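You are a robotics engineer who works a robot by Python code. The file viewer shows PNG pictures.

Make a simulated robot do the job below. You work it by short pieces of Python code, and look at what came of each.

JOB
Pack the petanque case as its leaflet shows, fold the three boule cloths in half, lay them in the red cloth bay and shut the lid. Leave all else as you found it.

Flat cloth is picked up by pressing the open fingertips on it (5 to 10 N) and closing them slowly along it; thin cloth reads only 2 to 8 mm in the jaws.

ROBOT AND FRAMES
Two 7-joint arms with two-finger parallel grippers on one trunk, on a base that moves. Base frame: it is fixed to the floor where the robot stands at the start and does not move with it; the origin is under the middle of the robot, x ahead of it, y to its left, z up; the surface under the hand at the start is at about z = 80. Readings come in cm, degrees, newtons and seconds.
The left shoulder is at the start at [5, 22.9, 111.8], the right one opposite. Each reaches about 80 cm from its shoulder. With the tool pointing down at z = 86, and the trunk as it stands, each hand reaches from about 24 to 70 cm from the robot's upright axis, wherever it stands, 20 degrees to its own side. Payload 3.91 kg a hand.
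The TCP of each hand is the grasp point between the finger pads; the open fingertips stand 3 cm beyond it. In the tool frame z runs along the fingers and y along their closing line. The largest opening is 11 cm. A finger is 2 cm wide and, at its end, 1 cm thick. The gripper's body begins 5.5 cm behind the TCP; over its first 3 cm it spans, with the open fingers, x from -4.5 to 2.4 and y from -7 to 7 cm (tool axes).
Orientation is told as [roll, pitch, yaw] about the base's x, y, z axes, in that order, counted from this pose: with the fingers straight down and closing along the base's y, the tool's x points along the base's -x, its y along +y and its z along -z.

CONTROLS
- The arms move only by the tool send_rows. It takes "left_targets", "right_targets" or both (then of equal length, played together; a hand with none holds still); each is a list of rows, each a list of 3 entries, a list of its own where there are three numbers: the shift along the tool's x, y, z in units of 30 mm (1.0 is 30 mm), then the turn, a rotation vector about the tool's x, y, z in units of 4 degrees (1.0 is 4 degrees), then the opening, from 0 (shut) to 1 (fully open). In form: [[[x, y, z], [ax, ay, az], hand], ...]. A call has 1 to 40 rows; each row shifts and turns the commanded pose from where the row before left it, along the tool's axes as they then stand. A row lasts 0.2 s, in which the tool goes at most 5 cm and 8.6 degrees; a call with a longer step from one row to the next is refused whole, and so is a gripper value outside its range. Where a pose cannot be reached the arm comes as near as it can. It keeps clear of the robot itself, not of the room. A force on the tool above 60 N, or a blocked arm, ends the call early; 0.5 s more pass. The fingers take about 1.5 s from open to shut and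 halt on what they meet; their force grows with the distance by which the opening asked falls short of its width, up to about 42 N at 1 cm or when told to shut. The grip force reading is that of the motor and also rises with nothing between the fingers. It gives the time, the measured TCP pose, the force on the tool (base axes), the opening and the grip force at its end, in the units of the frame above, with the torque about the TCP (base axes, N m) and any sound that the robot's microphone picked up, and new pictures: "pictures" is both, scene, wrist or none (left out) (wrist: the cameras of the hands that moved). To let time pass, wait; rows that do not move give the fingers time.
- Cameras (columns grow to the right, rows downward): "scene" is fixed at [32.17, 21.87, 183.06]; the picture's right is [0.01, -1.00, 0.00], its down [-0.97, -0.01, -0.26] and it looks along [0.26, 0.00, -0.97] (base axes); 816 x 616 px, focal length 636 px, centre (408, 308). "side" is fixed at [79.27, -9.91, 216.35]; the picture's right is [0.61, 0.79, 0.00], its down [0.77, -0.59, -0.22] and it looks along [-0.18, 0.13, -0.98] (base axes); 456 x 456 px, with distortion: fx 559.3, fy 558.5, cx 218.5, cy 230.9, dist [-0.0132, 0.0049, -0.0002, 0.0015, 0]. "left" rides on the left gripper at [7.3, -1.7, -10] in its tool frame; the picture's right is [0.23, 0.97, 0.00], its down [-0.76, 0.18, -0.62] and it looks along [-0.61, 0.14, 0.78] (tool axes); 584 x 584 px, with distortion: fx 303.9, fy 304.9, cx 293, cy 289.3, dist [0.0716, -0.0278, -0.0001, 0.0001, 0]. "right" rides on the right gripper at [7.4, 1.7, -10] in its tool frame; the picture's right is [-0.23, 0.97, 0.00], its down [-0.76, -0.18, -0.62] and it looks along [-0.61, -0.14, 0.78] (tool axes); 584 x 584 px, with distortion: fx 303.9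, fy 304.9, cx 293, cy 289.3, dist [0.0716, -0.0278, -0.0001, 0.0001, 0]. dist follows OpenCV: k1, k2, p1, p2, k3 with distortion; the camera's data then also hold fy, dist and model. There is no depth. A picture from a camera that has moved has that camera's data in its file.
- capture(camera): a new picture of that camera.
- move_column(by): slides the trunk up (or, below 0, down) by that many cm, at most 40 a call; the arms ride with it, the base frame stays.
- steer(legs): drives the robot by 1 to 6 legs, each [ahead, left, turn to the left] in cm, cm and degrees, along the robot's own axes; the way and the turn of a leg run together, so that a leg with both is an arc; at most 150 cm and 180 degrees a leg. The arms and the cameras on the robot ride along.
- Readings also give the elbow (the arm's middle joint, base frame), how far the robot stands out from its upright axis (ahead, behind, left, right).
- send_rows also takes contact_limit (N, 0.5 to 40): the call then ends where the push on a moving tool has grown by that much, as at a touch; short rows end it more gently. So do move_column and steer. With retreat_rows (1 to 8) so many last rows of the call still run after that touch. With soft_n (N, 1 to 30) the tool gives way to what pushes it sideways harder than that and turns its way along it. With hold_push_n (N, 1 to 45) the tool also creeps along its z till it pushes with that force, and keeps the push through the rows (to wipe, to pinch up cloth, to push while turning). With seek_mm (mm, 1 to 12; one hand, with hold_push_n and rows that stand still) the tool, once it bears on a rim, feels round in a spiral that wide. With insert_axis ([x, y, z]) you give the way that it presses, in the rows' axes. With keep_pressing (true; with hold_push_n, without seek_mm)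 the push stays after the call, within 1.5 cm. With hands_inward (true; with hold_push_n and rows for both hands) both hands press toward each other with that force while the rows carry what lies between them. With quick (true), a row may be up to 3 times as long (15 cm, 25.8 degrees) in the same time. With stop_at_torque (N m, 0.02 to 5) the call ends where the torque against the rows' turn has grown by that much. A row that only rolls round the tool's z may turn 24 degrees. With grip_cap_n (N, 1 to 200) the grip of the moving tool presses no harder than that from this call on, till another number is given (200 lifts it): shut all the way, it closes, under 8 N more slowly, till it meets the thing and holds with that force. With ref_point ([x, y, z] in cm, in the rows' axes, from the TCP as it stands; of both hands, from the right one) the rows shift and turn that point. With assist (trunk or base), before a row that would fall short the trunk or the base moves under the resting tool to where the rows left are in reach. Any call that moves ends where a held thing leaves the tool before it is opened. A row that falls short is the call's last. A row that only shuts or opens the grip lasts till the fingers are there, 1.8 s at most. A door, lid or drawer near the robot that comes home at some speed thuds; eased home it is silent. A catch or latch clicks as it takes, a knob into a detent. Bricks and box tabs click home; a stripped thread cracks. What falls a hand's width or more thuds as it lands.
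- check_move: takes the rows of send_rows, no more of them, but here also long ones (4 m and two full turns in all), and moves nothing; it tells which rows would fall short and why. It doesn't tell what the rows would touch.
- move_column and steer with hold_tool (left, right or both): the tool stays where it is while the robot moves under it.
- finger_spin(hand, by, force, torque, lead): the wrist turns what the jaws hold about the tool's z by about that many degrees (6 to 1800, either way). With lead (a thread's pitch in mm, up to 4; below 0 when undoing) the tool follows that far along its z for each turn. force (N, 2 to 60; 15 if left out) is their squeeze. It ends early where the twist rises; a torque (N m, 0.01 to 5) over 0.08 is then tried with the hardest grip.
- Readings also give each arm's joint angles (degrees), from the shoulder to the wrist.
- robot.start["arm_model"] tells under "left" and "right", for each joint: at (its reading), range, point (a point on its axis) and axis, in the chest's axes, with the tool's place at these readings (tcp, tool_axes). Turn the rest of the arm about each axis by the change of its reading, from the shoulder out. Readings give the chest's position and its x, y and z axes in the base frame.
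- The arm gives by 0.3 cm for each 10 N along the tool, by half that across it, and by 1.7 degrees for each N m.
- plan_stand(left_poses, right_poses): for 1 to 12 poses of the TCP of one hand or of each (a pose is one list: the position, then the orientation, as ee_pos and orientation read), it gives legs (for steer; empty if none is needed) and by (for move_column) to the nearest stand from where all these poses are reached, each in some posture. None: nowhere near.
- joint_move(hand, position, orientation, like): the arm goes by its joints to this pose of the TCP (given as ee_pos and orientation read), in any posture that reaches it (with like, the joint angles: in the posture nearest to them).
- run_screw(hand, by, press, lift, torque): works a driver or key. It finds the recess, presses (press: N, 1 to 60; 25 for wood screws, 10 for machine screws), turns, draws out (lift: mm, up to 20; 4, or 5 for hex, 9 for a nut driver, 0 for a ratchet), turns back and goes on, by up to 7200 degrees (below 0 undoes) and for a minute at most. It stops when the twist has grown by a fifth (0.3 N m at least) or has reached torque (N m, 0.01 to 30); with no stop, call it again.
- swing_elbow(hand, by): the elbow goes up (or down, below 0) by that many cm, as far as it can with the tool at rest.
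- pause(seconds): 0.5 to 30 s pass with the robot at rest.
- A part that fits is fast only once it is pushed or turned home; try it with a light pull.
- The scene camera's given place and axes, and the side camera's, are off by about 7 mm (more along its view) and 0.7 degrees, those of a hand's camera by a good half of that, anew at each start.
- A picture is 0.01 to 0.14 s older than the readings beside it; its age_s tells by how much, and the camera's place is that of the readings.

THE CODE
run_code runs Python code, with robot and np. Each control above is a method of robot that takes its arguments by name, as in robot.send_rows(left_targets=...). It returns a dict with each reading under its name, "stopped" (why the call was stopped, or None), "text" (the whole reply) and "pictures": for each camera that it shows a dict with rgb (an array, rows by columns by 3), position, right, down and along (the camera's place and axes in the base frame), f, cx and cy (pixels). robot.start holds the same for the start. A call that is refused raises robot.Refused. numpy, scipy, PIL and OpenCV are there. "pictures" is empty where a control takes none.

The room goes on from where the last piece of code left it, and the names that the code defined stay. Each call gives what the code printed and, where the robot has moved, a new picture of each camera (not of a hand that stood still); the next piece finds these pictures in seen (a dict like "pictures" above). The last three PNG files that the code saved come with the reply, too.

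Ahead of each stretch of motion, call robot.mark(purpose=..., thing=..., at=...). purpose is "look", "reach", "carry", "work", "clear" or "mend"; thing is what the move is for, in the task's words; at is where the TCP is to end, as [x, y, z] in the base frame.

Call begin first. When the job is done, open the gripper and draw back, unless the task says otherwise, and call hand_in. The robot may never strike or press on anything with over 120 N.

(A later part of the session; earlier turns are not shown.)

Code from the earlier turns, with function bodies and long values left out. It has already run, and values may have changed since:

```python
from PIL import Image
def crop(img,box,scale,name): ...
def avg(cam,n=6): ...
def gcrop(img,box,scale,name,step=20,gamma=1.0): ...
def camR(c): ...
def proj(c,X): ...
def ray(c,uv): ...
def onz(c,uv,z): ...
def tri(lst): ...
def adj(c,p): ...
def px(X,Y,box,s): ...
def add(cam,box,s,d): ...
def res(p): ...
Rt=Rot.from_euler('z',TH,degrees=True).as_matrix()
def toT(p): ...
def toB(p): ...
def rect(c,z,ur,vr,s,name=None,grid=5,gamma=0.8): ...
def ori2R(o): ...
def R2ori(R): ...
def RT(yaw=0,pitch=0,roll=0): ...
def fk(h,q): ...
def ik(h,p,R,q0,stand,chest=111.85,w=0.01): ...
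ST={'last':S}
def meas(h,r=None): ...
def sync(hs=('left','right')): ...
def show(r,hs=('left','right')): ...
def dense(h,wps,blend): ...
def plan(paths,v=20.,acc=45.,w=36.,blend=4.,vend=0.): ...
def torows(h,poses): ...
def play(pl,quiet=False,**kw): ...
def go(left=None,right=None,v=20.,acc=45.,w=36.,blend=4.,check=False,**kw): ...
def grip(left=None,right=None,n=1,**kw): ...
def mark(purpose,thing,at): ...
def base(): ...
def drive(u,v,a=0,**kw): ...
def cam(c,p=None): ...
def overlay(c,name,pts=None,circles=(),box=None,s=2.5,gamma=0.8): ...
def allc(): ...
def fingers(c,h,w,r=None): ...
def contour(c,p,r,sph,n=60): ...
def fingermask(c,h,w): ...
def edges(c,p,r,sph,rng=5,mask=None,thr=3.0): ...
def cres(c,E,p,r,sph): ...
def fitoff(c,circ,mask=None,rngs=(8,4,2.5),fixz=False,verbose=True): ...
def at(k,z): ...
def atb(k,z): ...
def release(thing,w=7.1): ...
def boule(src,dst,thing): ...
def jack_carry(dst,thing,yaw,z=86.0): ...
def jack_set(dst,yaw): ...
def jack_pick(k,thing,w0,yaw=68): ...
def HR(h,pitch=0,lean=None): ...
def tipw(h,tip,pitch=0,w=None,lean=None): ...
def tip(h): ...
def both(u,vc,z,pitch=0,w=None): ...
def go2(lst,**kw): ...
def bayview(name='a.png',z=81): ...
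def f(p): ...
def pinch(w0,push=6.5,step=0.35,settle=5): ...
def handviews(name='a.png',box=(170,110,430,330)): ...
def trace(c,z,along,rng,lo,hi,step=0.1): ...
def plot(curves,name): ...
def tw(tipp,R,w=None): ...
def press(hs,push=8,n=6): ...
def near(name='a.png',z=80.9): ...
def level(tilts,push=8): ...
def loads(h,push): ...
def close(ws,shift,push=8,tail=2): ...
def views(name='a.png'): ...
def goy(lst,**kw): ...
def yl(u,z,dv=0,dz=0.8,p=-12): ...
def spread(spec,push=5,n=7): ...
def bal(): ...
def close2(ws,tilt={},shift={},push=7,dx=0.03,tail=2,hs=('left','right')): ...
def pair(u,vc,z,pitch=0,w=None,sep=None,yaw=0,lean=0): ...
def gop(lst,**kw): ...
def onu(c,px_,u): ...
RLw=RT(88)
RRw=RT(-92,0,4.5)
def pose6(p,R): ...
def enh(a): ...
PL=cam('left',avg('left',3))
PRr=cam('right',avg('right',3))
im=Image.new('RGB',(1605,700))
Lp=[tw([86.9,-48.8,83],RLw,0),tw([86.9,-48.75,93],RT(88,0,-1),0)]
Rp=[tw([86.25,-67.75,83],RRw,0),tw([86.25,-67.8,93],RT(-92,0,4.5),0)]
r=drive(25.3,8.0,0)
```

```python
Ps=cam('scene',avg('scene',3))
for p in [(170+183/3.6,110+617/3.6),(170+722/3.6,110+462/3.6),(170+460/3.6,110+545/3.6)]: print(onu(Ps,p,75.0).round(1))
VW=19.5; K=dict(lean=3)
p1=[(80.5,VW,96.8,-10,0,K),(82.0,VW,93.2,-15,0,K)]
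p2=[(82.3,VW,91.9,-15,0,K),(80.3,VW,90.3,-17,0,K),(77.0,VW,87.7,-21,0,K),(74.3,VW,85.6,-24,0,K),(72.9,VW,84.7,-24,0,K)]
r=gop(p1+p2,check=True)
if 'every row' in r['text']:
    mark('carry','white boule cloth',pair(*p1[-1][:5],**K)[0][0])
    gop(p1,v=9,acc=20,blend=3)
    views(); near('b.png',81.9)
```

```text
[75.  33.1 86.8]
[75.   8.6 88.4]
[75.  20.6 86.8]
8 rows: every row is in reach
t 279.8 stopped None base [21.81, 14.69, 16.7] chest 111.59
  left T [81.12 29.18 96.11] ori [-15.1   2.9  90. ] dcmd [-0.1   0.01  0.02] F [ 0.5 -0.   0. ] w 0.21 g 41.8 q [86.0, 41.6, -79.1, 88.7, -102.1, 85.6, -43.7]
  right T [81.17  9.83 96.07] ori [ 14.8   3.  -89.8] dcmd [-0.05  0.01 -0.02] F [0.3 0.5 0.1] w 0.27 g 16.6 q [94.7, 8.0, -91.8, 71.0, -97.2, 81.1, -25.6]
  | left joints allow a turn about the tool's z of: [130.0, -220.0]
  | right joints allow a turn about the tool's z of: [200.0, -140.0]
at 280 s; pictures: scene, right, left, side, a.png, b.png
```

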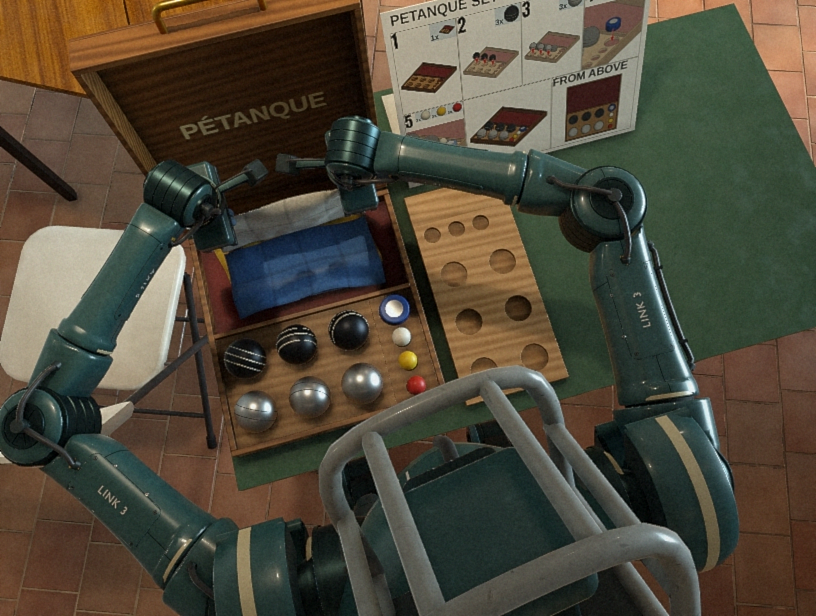

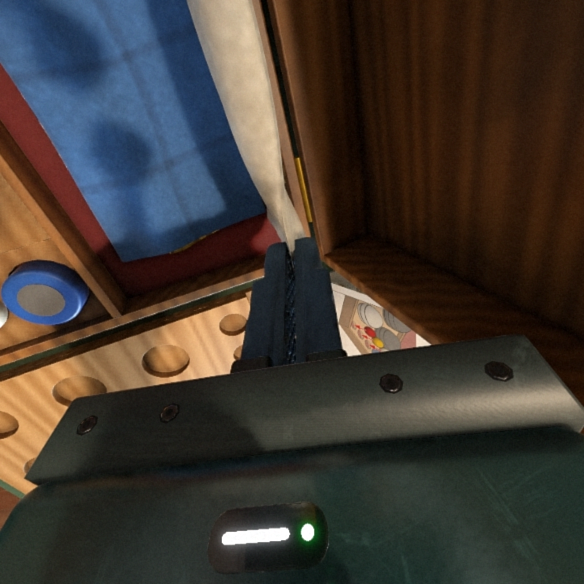

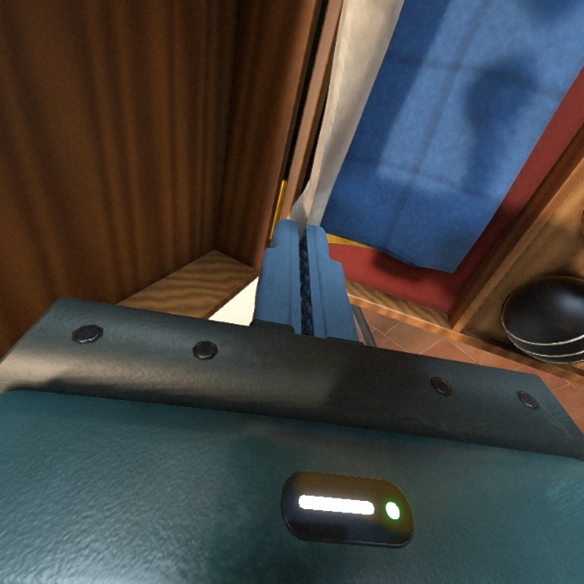

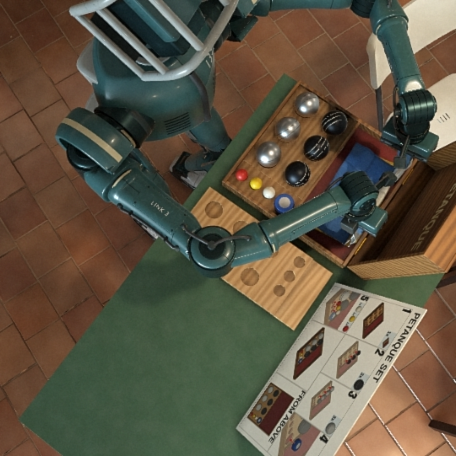

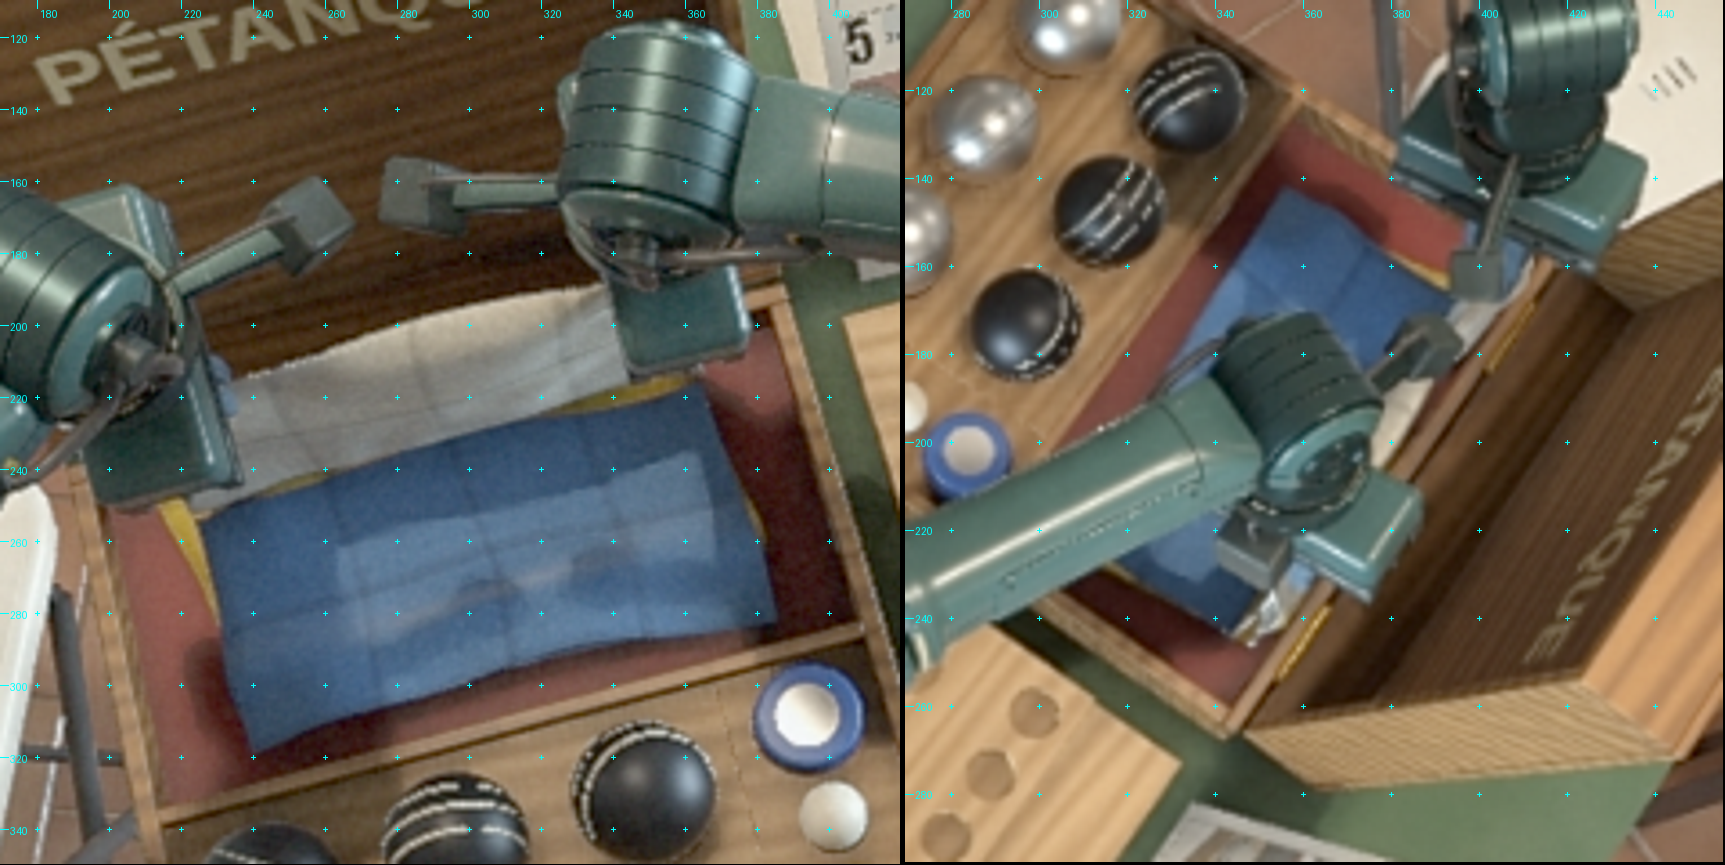

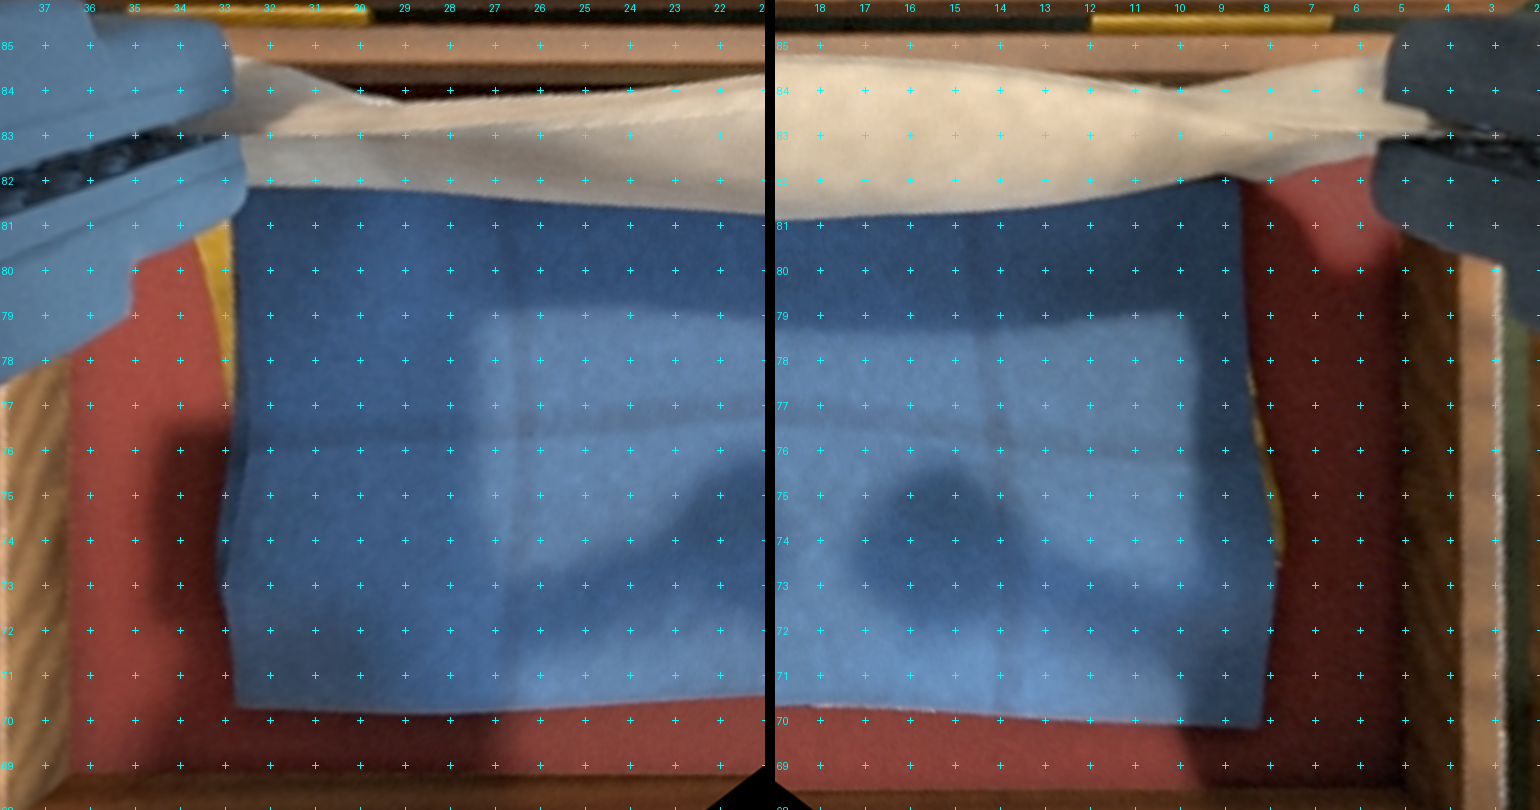

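```python
p2=[(82.0,VW,91.7,-15,0,K),(80.1,VW,90.1,-17,0,K),(76.9,VW,87.5,-21,0,K),(74.2,VW,85.5,-24,0,K),(72.9,VW,84.7,-24,0,K)]
mark('carry','white boule cloth',pair(*p2[-1][:5],**K)[0][0])
r=gop(p2,v=7,acc=20,blend=2)
views(); near('b.png',82.4)
```

```text
t 282.7 stopped None base [21.8, 14.69, 16.7] chest 111.58
  left T [71.66 29.21 87.43] ori [-24.1   3.2  89.9] dcmd [-0.02  0.04 -0.01] F [ 0.7  0.3 -0.3] w 0.21 g 42.3 q [73.4, 56.0, -83.9, 118.3, -122.1, 73.9, -24.5]
  right T [71.6   9.89 87.41] ori [ 23.9   2.9 -89.8] dcmd [-0.08  0.05 -0.03] F [0.3 0.4 0.2] w 0.27 g 16.4 q [88.9, 14.1, -101.2, 100.9, -117.7, 76.3, 3.4]
  | left joints allow a turn about the tool's z of: [160.0, -240.0]
  | right joints allow a turn about the tool's z of: [200.0, -180.0]
at 283 s; pictures: scene, right, left, side, a.png, b.png
```

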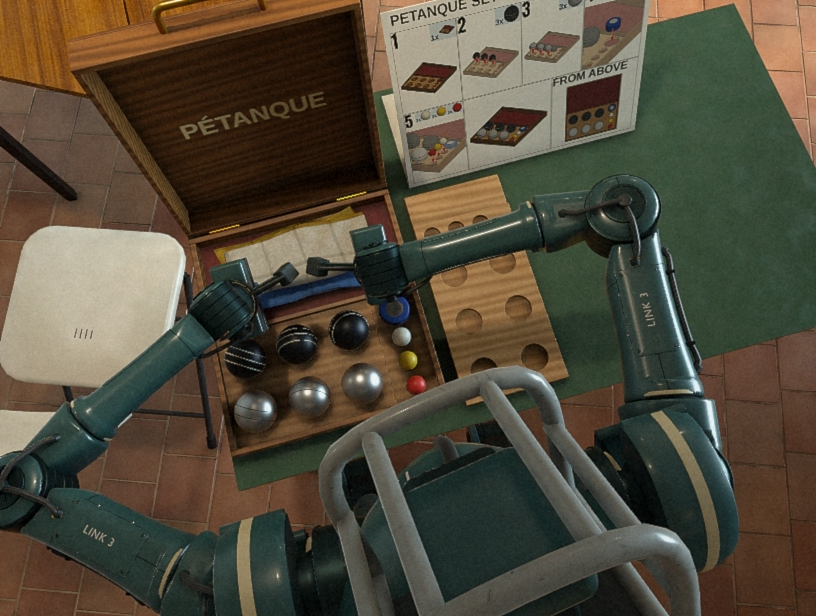

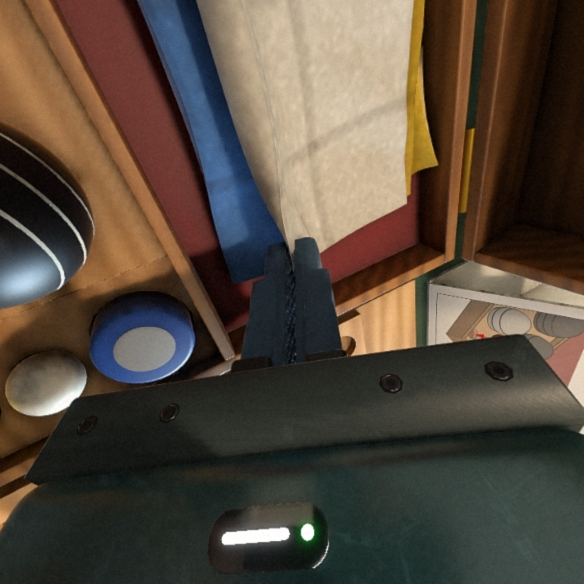

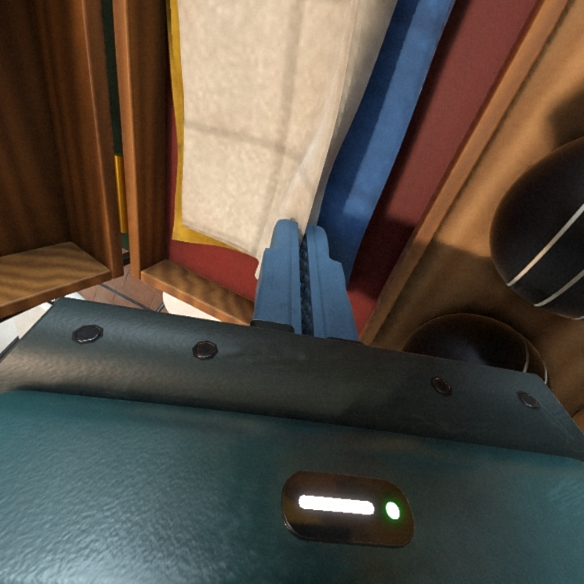

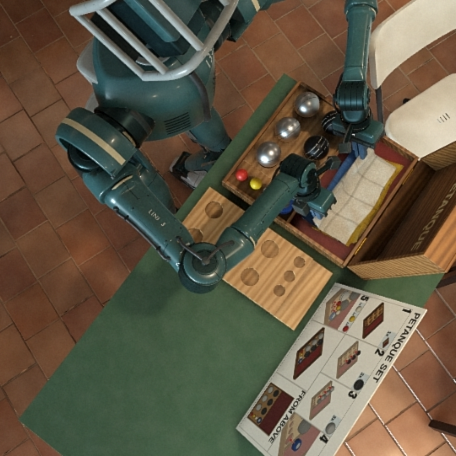

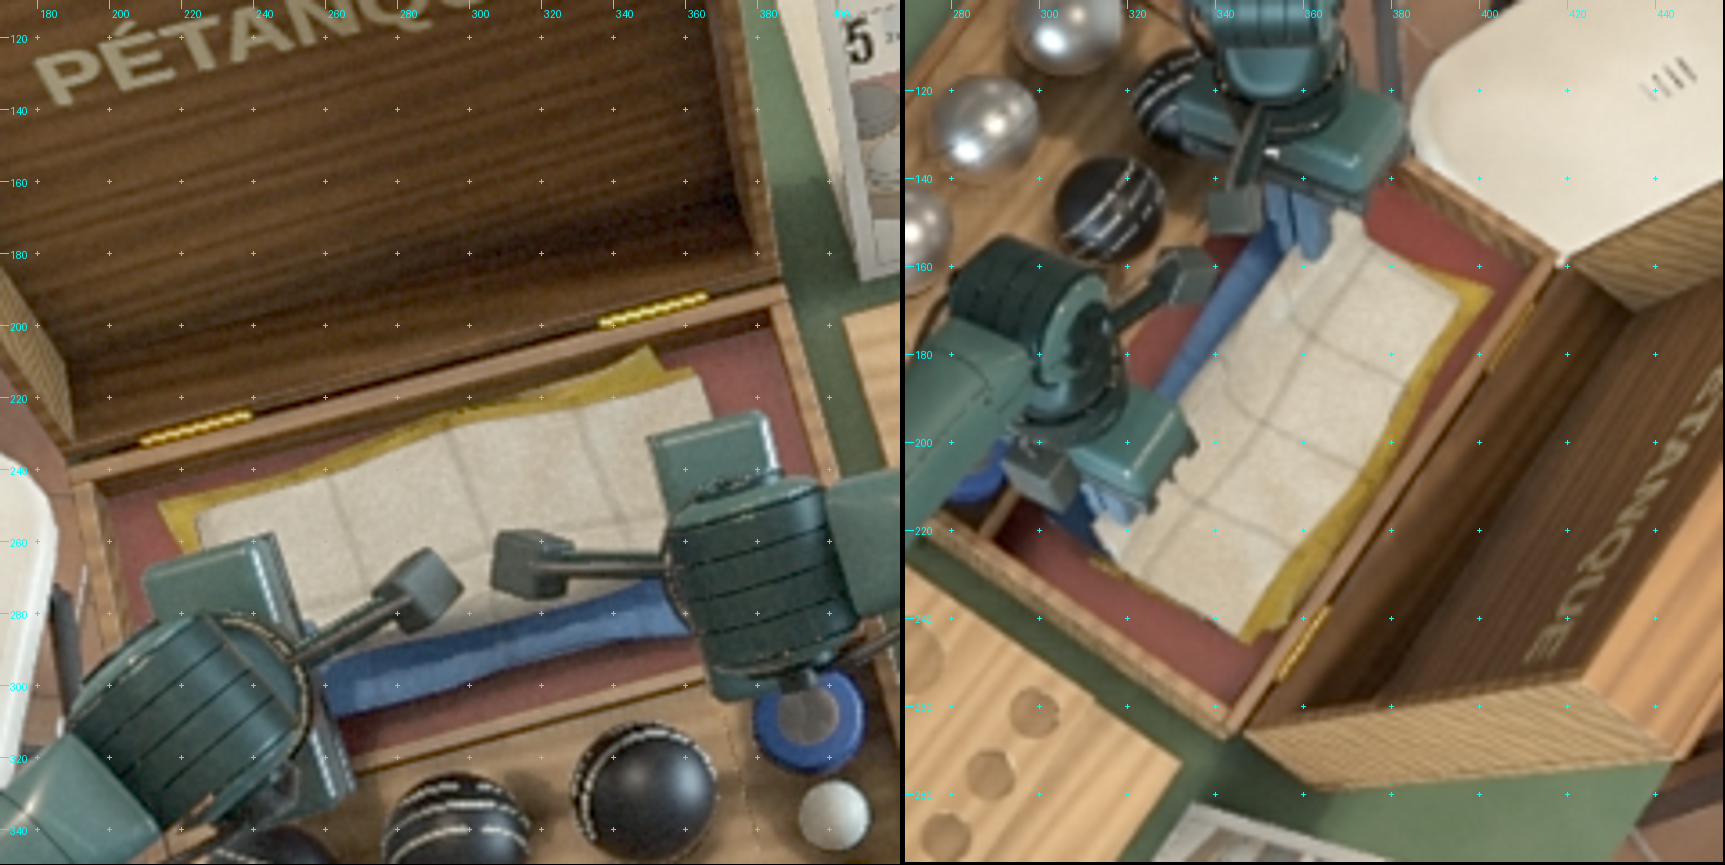

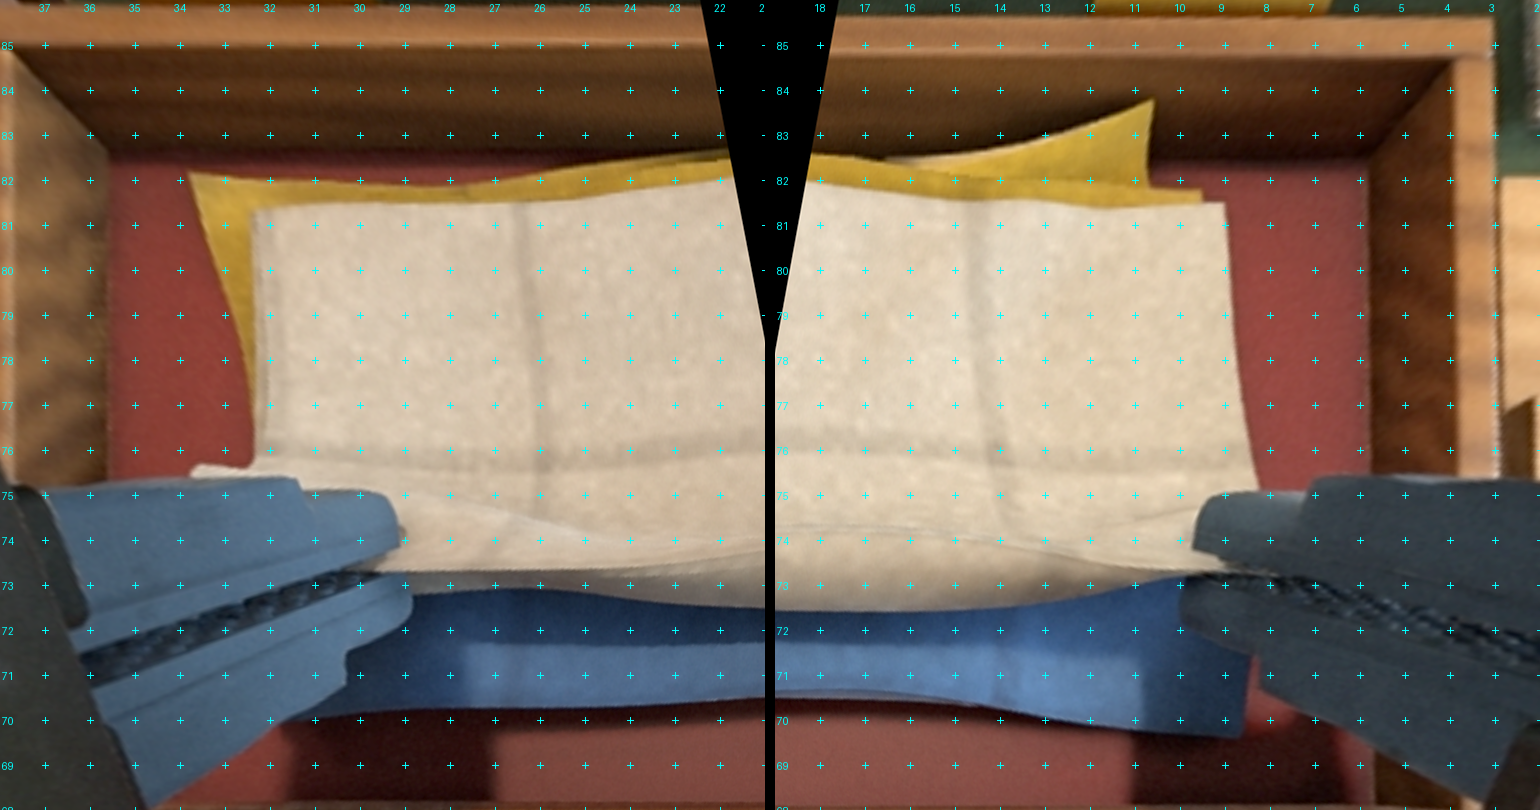

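```python
mark('clear','white boule cloth',pair(71,VW,95,0)[0][0])
grip(left=1.8,right=1.8,quiet=True)
p3=[(70.3,VW,84.9,-18,1.8,K),(69.6,VW,87.4,-12,1.8,K),(70.5,VW,95,0,4.5,dict(sep=21,lean=3))]
r=gop(p3,v=9,acc=25,blend=1.5)
views(); near('b.png',82.7)
```

```text
t 286.1 stopped None base [21.8, 14.69, 16.7] chest 111.65
  left T [70.42 30.22 98.03] ori [-0.1  3.1 90. ] dcmd [-0.08  0.06  0.03] F [0.2 0.3 0.3] w 4.56 g 0.0 q [87.6, 50.1, -77.1, 103.5, -87.0, 98.6, -36.6]
  right T [70.42  8.96 98.01] ori [  0.2   3.  -89.7] dcmd [-0.08  0.12  0.01] F [0.3 0.6 0. ] w 4.62 g 0.2 q [95.3, 14.2, -87.1, 88.3, -84.4, 91.4, -15.4]
  | left joints allow a turn about the tool's z of: [130.0, -210.0]
  | right joints allow a turn about the tool's z of: [190.0, -150.0]
at 286 s; pictures: scene, right, left, side, a.png, b.png
```

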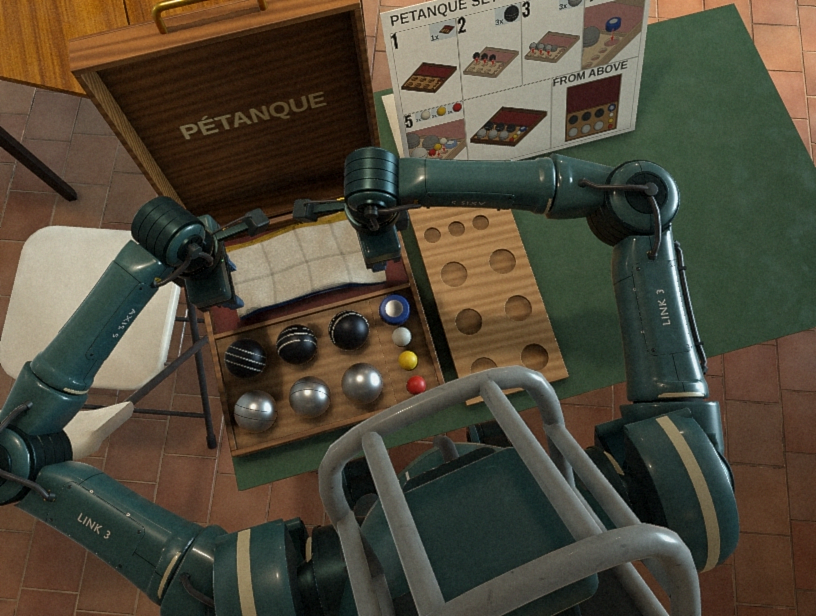

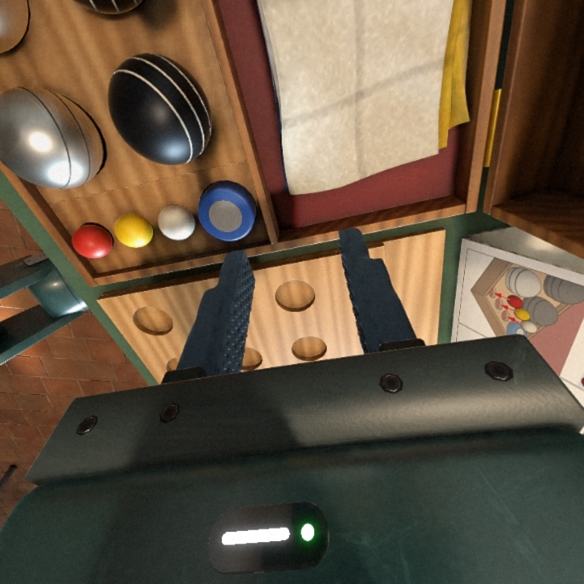

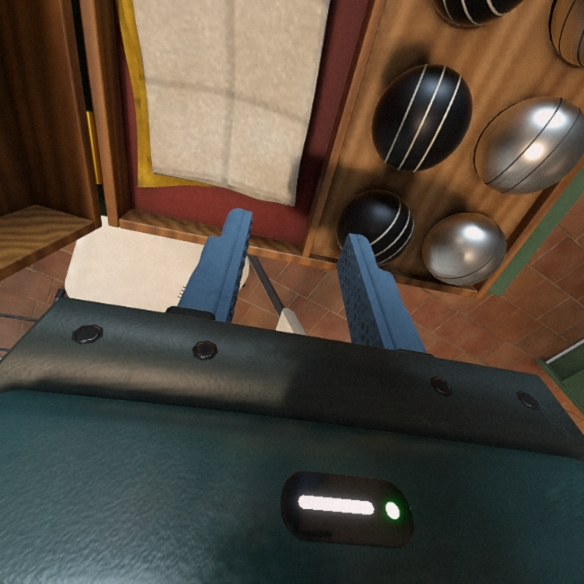

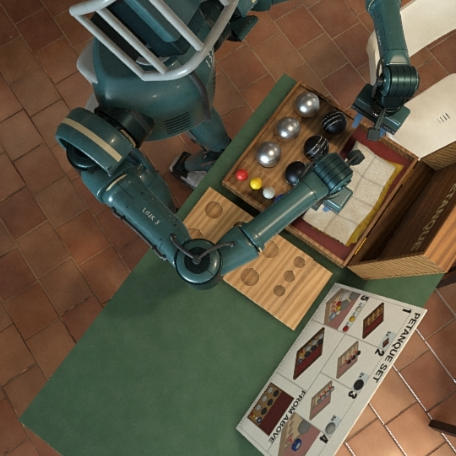

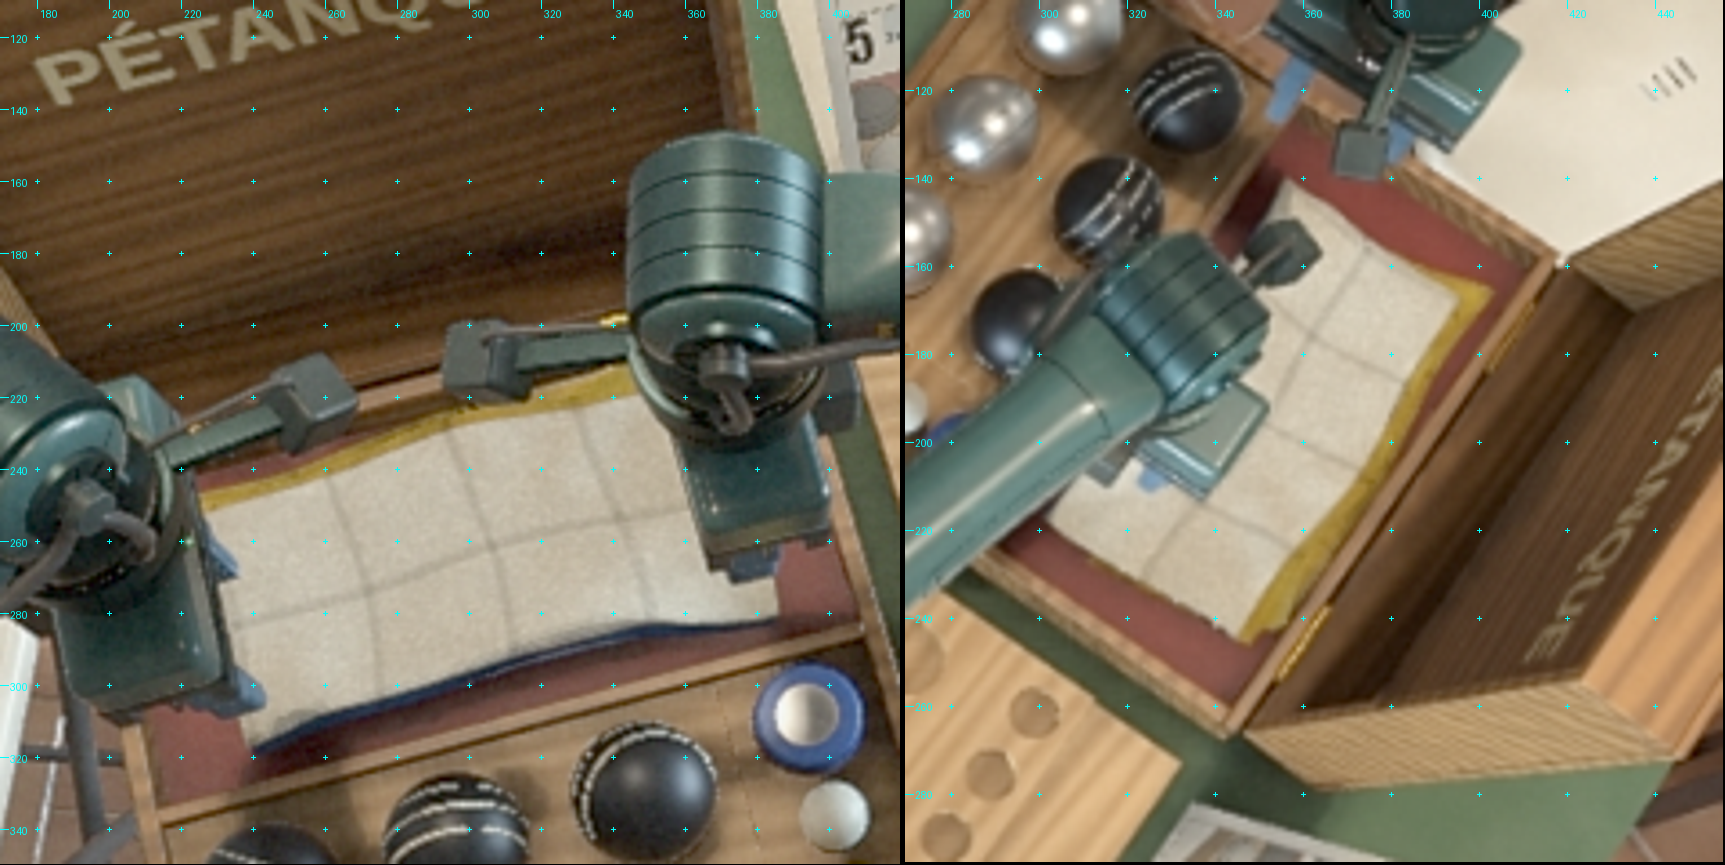

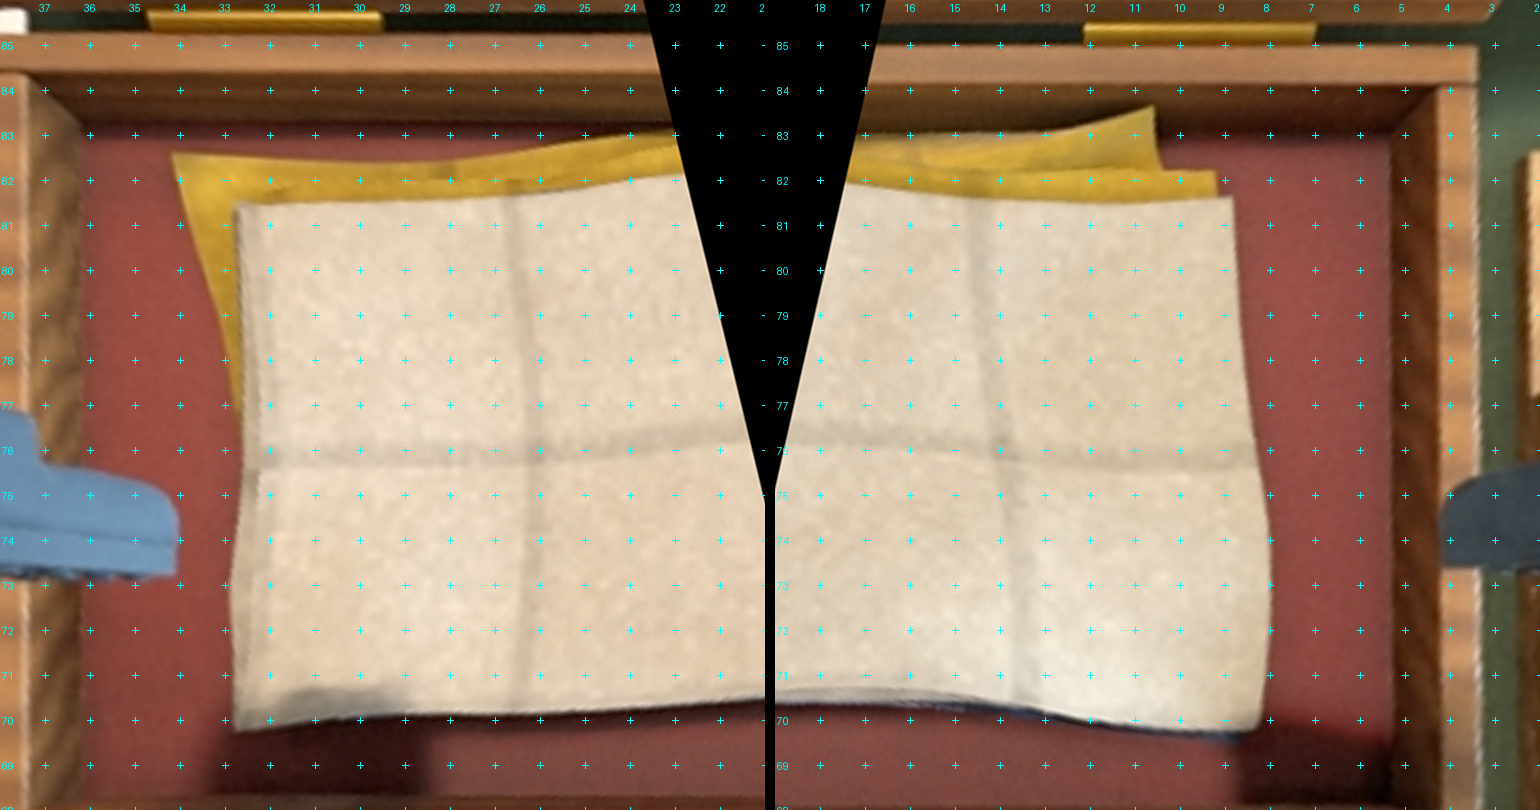

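```python
Ps=cam('scene',avg('scene',8)); Pd=cam('side',avg('side',8)); PL=cam('left',avg('left',3)); PRr=cam('right',avg('right',3))
gcrop(Ps['rgb'],(50,0,390,110),4.6,'a.png',gamma=0.7,step=10)
a=gcrop(PL['rgb'],(60,80,140,240),5,None,gamma=0.7,step=10); b=gcrop(PRr['rgb'],(455,70,535,230),5,None,gamma=0.7,step=10)
c=gcrop(Pd['rgb'],(340,145,430,260),7,None,gamma=0.7,step=10)
im=Image.new('RGB',(1445,805)); im.paste(a,(0,0)); im.paste(b,(405,0)); im.paste(c,(810,0)); im.save('b.png')
for nm,p in dict(hl0=(85.6,34.8,82.8),hl1=(85.6,29.5,82.8),hr0=(85.6,12,82.8),hr1=(85.6,6.8,82.8),rimL=(91.7,37.8,119.4),rimR=(91.7,3.3,119.4),bar=(95,20.5,122),x1=(75.9,26.1,83),x2=(75.9,13.9,83)).items():
    print(nm,[proj(c_,toB(np.array([p],float)))[0].round(1) for c_ in (Ps,Pd,PL,PRr)])
```

```text
hl0 [array([205.5, 233.4]), array([413.7, 166.4]), array([ 97.9, 185.1]), array([-955.8, 4483.5])]
hl1 [array([236.5, 225.5]), array([402.7, 182.7]), array([ 87.1, 110.4]), array([385.8,  48.3])]
hr0 [array([337.3, 199.7]), array([365., 238.]), array([ 134.5, -110.6]), array([503.3,  90.1])]
hr1 [array([366.9, 192.1]), array([353.5, 254.9]), array([ 787.3, 1909.3]), array([490.6, 168.7])]
rimL [array([70.2, 71.2]), array([516.2, 107.7]), array([-102467.7,   65978.9]), array([101.1, 475.2])]
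rimR [array([361.9,   2.6]), array([420.8, 253.7]), array([485.7, 473.6]), array([63485.2, 39927.5])]
bar [array([206.5,  -3. ]), array([492.5, 184.5]), array([711.1, 266.7]), array([-118.1,  272.6])]
x1 [array([268.2, 272.6]), array([362.9, 171.3]), array([230.3,  94.5]), array([ 331.8, -191. ])]
x2 [array([340.1, 253.7]), array([336.3, 209.3]), array([ 260.7, -192.4]), array([357.4,  96.9])]
at 286 s; pictures: a.png, b.png
```

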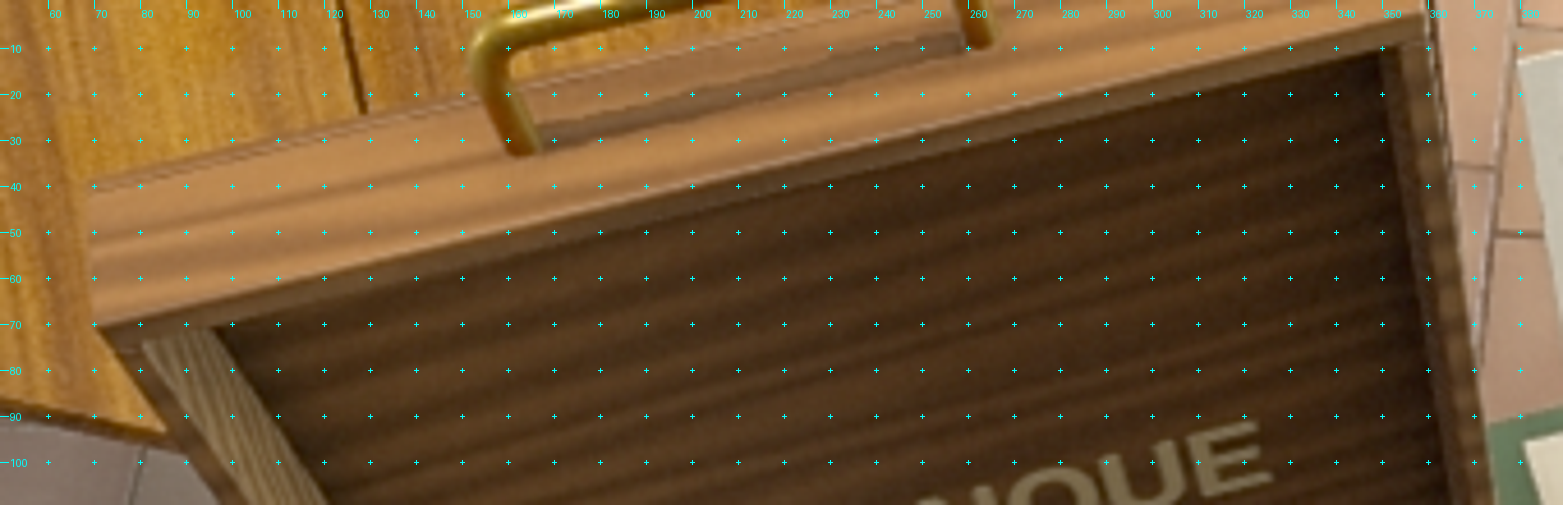

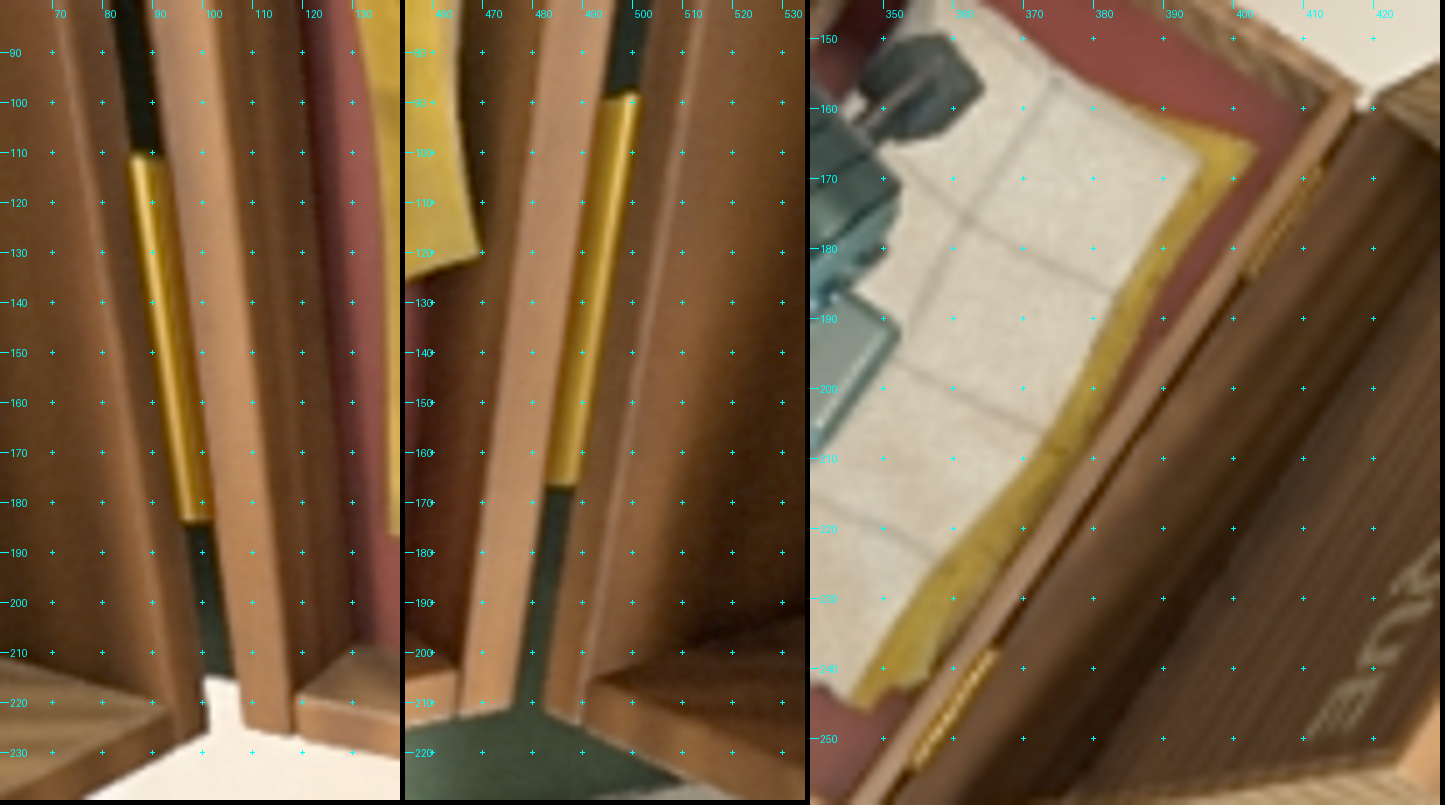

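```python
H=[tri([(PL,(98.5,183.7)),(Pd,(412.2,168.5)),(Ps,(208.4,232.5))]),tri([(PL,(88.5,110.7)),(Pd,(402,184)),(Ps,(239.5,224.8))]),
   tri([(PRr,(498,98.5)),(Pd,(365.5,237.5)),(Ps,(336.2,199.2))]),tri([(PRr,(485.8,176.5)),(Pd,(354.7,254.3)),(Ps,(365.9,192.0))])]
H2=[tri([(Pd,(412.2,168.5)),(Ps,(208.4,232.5))]),tri([(Pd,(402,184)),(Ps,(239.5,224.8))]),tri([(Pd,(365.5,237.5)),(Ps,(336.2,199.2))]),tri([(Pd,(354.7,254.3)),(Ps,(365.9,192.0))])]
print(np.round([toT(h) for h in H],2)); print(np.round([toT(h) for h in H2],2))
print('stack',toT(tri([(Pd,(362,176)),(Ps,(170+367/3.6-.5,110+572/3.6-.5))])).round(2))
HG=np.array([85.6,82.8])
def rayT(c,p): return toT(c['position']),Rt.T@ray(c,p)[0]
def onv(c,p,v): o,d=rayT(c,p); return o+d*(v-o[1])/d[1]
def onr(c,p,L):
    o,d=rayT(c,p); a=np.array([o[0]-HG[0],o[2]-HG[1]]); b=np.array([d[0],d[2]]); t=(-a@b-np.sqrt((a@b)**2-(b@b)*(a@a-L*L)))/(b@b); return o+t*d
print('rim corners at r=36.95',onr(Ps,(69.8,70),36.95).round(2),onr(Ps,(358.8,2.6),36.95).round(2))
A=onr(Ps,(69.8,70),36.95); th=np.degrees(np.arctan2(A[2]-HG[1],-(A[0]-HG[0]))); print('theta',th)
def lidax(th): t=np.radians(th); return np.array([-np.cos(t),0,np.sin(t)]),np.array([np.sin(t),0,np.cos(t)])
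def tolid(P,th): r_,n_=lidax(th); d=np.array(P)-[HG[0],0,HG[1]]; return np.array([d@r_,P[1],d@n_])
def onplane(c,p,ax,val):
    o,d=rayT(c,p); t=(val-(o-[HG[0],0,HG[1]])@ax)/(d@ax); return o+t*d
r_,n_=lidax(th)
for p in [(68.8,38.3),(163,30.8),(262.3,7.5)]: print(p,tolid(onplane(Ps,p,r_,36.95),th).round(2))
for nn in (2.4,2.65,2.9): print(nn,[tolid(onplane(Ps,p,n_,nn),th).round(2) for p in [(170,4.4),(184,1.0)]],onplane(Ps,(184,1.0),n_,nn).round(2))
```

```text
[[85.59 34.39 82.74]
 [85.66 29.26 82.57]
 [85.4  11.94 83.27]
 [85.36  6.79 83.44]]
[[85.63 34.26 82.66]
 [85.6  29.03 82.86]
 [85.63 12.14 82.96]
 [85.69  7.01 82.87]]
stack [76.53 25.33 82.45]
rim corners at r=36.95 [ 92.06  37.91 119.18] [ 91.98   3.62 119.19]
theta 100.07147655843032
(68.8, 38.3) [36.95 37.82  5.26]
(163, 30.8) [36.95 26.79  2.84]
(262.3, 7.5) [36.95 14.81  2.87]
2.4 [array([40.37, 24.65,  2.4 ]), array([40.39, 23.04,  2.4 ])] [ 95.03  23.04 122.15]
2.65 [array([40.18, 24.7 ,  2.65]), array([40.21, 23.08,  2.65])] [ 95.24  23.08 121.92]
2.9 [array([40.  , 24.74,  2.9 ]), array([40.02, 23.12,  2.9 ])] [ 95.45  23.12 121.7 ]
at 286 s; pictures: none, as the robot has not moved
```

```python
HG=np.array([85.62,82.85]); BAR=dict(r=40.05,n=2.85,v=20.8,d=1.8)
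def barp(th): r_,n_=lidax(th); return np.array([HG[0],BAR['v'],HG[1]])+BAR['r']*r_+BAR['n']*n_
def hp(th,pitch,w=None,back=0,up=0):
    R=RT(90,pitch); RTt=Rt.T@R; return (barp(th)-(BAR['d']+back)*RTt[:,2]-up*RTt[:,1],R,w)
print((Rt.T@RT(90,-45)).round(2))
b=base(); q=np.array(ST['last']['left_joint angles'])
for th,pi in [(100,-45),(90,-46),(80,-47),(70,-48),(60,-49)]:
    q,e,pts=ik('left',*hp(th,pi)[:2],q,b,chest=111.7); print(th,pi,barp(th).round(1),'e %.2f'%e,q.round(0),'elbow',pts[3].round(0),'wrist',pts[5].round(0))
    if th==70: q70=q
for u0 in (6,2,-2):
    print('u0',u0); q=q70
    for th,pi in [(70,-48),(60,-49),(45,-50),(30,-50),(15,-50),(0,-50)]:
        q,e,pts=ik('left',*hp(th,pi)[:2],q,(u0,b[1],b[2]),chest=111.7); print('  ',th,pi,barp(th).round(1),'e %.2f'%e,q.round(0),'elbow',pts[3].round(0),'wrist',pts[5].round(0))
```

```text
[[-0.   -0.71  0.71]
 [-1.    0.    0.  ]
 [-0.   -0.71 -0.71]]
100 -45 [ 95.4  20.8 121.8] e 0.00 [ 113.   13.  -82.   48. -108.   78.  -55.] elbow [ 58.  36. 124.] wrist [ 81.  21. 137.]
90 -46 [ 88.5  20.8 122.9] e 0.00 [ 115.   24.  -81.   73. -108.   85.  -42.] elbow [ 56.  42. 124.] wrist [ 74.  21. 137.]
80 -47 [ 81.5  20.8 122.8] e 0.00 [ 117.   31.  -79.   92. -107.   90.  -31.] elbow [ 54.  45. 125.] wrist [ 66.  21. 137.]
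70 -48 [ 74.6  20.8 121.5] e 0.00 [ 119.   37.  -77.  108. -104.   95.  -21.] elbow [ 52.  48. 125.] wrist [ 59.  21. 135.]
60 -49 [ 68.1  20.8 119. ] e 0.00 [ 120.   41.  -76.  124. -101.   99.  -10.] elbow [ 51.  50. 124.] wrist [ 52.  21. 133.]
u0 6
   70 -48 [ 74.6  20.8 121.5] e 0.00 [ 113.   19.  -83.   61. -110.   77.  -48.] elbow [ 38.  39. 123.] wrist [ 59.  21. 135.]
   60 -49 [ 68.1  20.8 119. ] e 0.00 [ 112.   29.  -83.   85. -113.   82.  -34.] elbow [ 37.  44. 122.] wrist [ 52.  21. 133.]
   45 -50 [ 59.3  20.8 113.2] e 0.00 [ 110.   39.  -84.  113. -117.   87.  -17.] elbow [ 35.  49. 120.] wrist [ 43.  21. 127.]
   30 -50 [ 52.4  20.8 105.3] e 0.00 [ 104.   43.  -88.  132. -125.   90.   -2.] elbow [ 34.  51. 117.] wrist [ 36.  21. 119.]
   15 -50 [47.7 20.8 96. ] e 0.00 [  92.   43.  -99.  143. -144.   94.   11.] elbow [ 35.  51. 112.] wrist [ 32.  21. 109.]
   0 -50 [45.6 20.8 85.7] e 0.01 [  99.   29. -133.  140. -160.   87.   38.] elbow [ 38.  45. 115.] wrist [30. 21. 99.]
u0 2
   70 -48 [ 74.6  20.8 121.5] e 0.00 [ 112.   11.  -83.   43. -109.   73.  -57.] elbow [ 35.  35. 123.] wrist [ 59.  21. 135.]
   60 -49 [ 68.1  20.8 119. ] e 0.00 [ 111.   25.  -84.   74. -113.   78.  -40.] elbow [ 34.  42. 122.] wrist [ 52.  21. 133.]
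   45 -50 [ 59.3  20.8 113.2] e 0.00 [ 108.   36.  -85.  104. -118.   83.  -22.] elbow [ 32.  48. 120.] wrist [ 43.  21. 127.]
   30 -50 [ 52.4  20.8 105.3] e 0.00 [ 102.   42.  -88.  124. -127.   86.   -7.] elbow [ 31.  50. 117.] wrist [ 36.  21. 119.]
   15 -50 [47.7 20.8 96. ] e 0.00 [  91.   43.  -97.  135. -144.   88.    5.] elbow [ 31.  51. 112.] wrist [ 32.  21. 109.]
   0 -50 [45.6 20.8 85.7] e 0.00 [  97.   33. -128.  133. -159.   81.   29.] elbow [ 34.  47. 114.] wrist [30. 21. 99.]
u0 -2
   70 -48 [ 74.6  20.8 121.5] e 0.63 [ 112.   -6.  -80.    8. -107.   66.  -75.] elbow [ 31.  26. 124.] wrist [ 59.  21. 135.]
   60 -49 [ 68.1  20.8 119. ] e 0.00 [ 109.   19.  -83.   61. -113.   74.  -47.] elbow [ 31.  39. 122.] wrist [ 52.  21. 133.]
   45 -50 [ 59.3  20.8 113.2] e 0.00 [ 106.   33.  -84.   95. -120.   79.  -27.] elbow [ 29.  46. 119.] wrist [ 43.  21. 127.]
   30 -50 [ 52.4  20.8 105.3] e 0.00 [ 100.   40.  -88.  116. -128.   82.  -12.] elbow [ 27.  49. 116.] wrist [ 36.  21. 119.]
   15 -50 [47.7 20.8 96. ] e 0.00 [  90.   42.  -95.  127. -143.   83.   -0.] elbow [ 27.  50. 111.] wrist [ 32.  21. 109.]
   0 -50 [45.6 20.8 85.7] e 0.00 [  93.   36. -121.  126. -158.   76.   21.] elbow [ 29.  48. 112.] wrist [30. 21. 99.]
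at 286 s; pictures: none, as the robot has not moved
```

```python
def chk(Ls,Rs=None):
    rows={'left_targets':torows('left',[(toB(p),R,0.2) for p,R,*_ in Ls])}
    if Rs is not None:
        Rs=list(Rs)+[Rs[-1]]*(len(Ls)-len(Rs)); rows['right_targets']=torows('right',[(toB(p),R,0.5) for p,R,*_ in Rs])
    return robot.check_move(**rows)['text']
Rrest=(np.array([58,-18,100.]),RT(-70),None)
for pe,du in [(-50,24.5),(-60,24.5),(-40,24.5),(-50,20),(-45,22)]:
    Ls=[(np.array([72,27,116.]),RT(90,-25)),hp(100,-45,back=8),hp(100,-45)]+[hp(t,-45) for t in (90,80,70,65)]
    for t in (65,55,45,35,25,15,8,0):
        p,R,_=hp(t,-45+(pe+45)*(65-t)/65); Ls.append((p+[du,0,0],R))
    print(pe,du,chk(Ls,[Rrest]))
```

```text
-50 24.5 every row is in reach
-60 24.5 every row is in reach
-40 24.5 every row is in reach
-50 20 every row is in reach
-45 22 every row is in reach
at 286 s; pictures: scene, side
```

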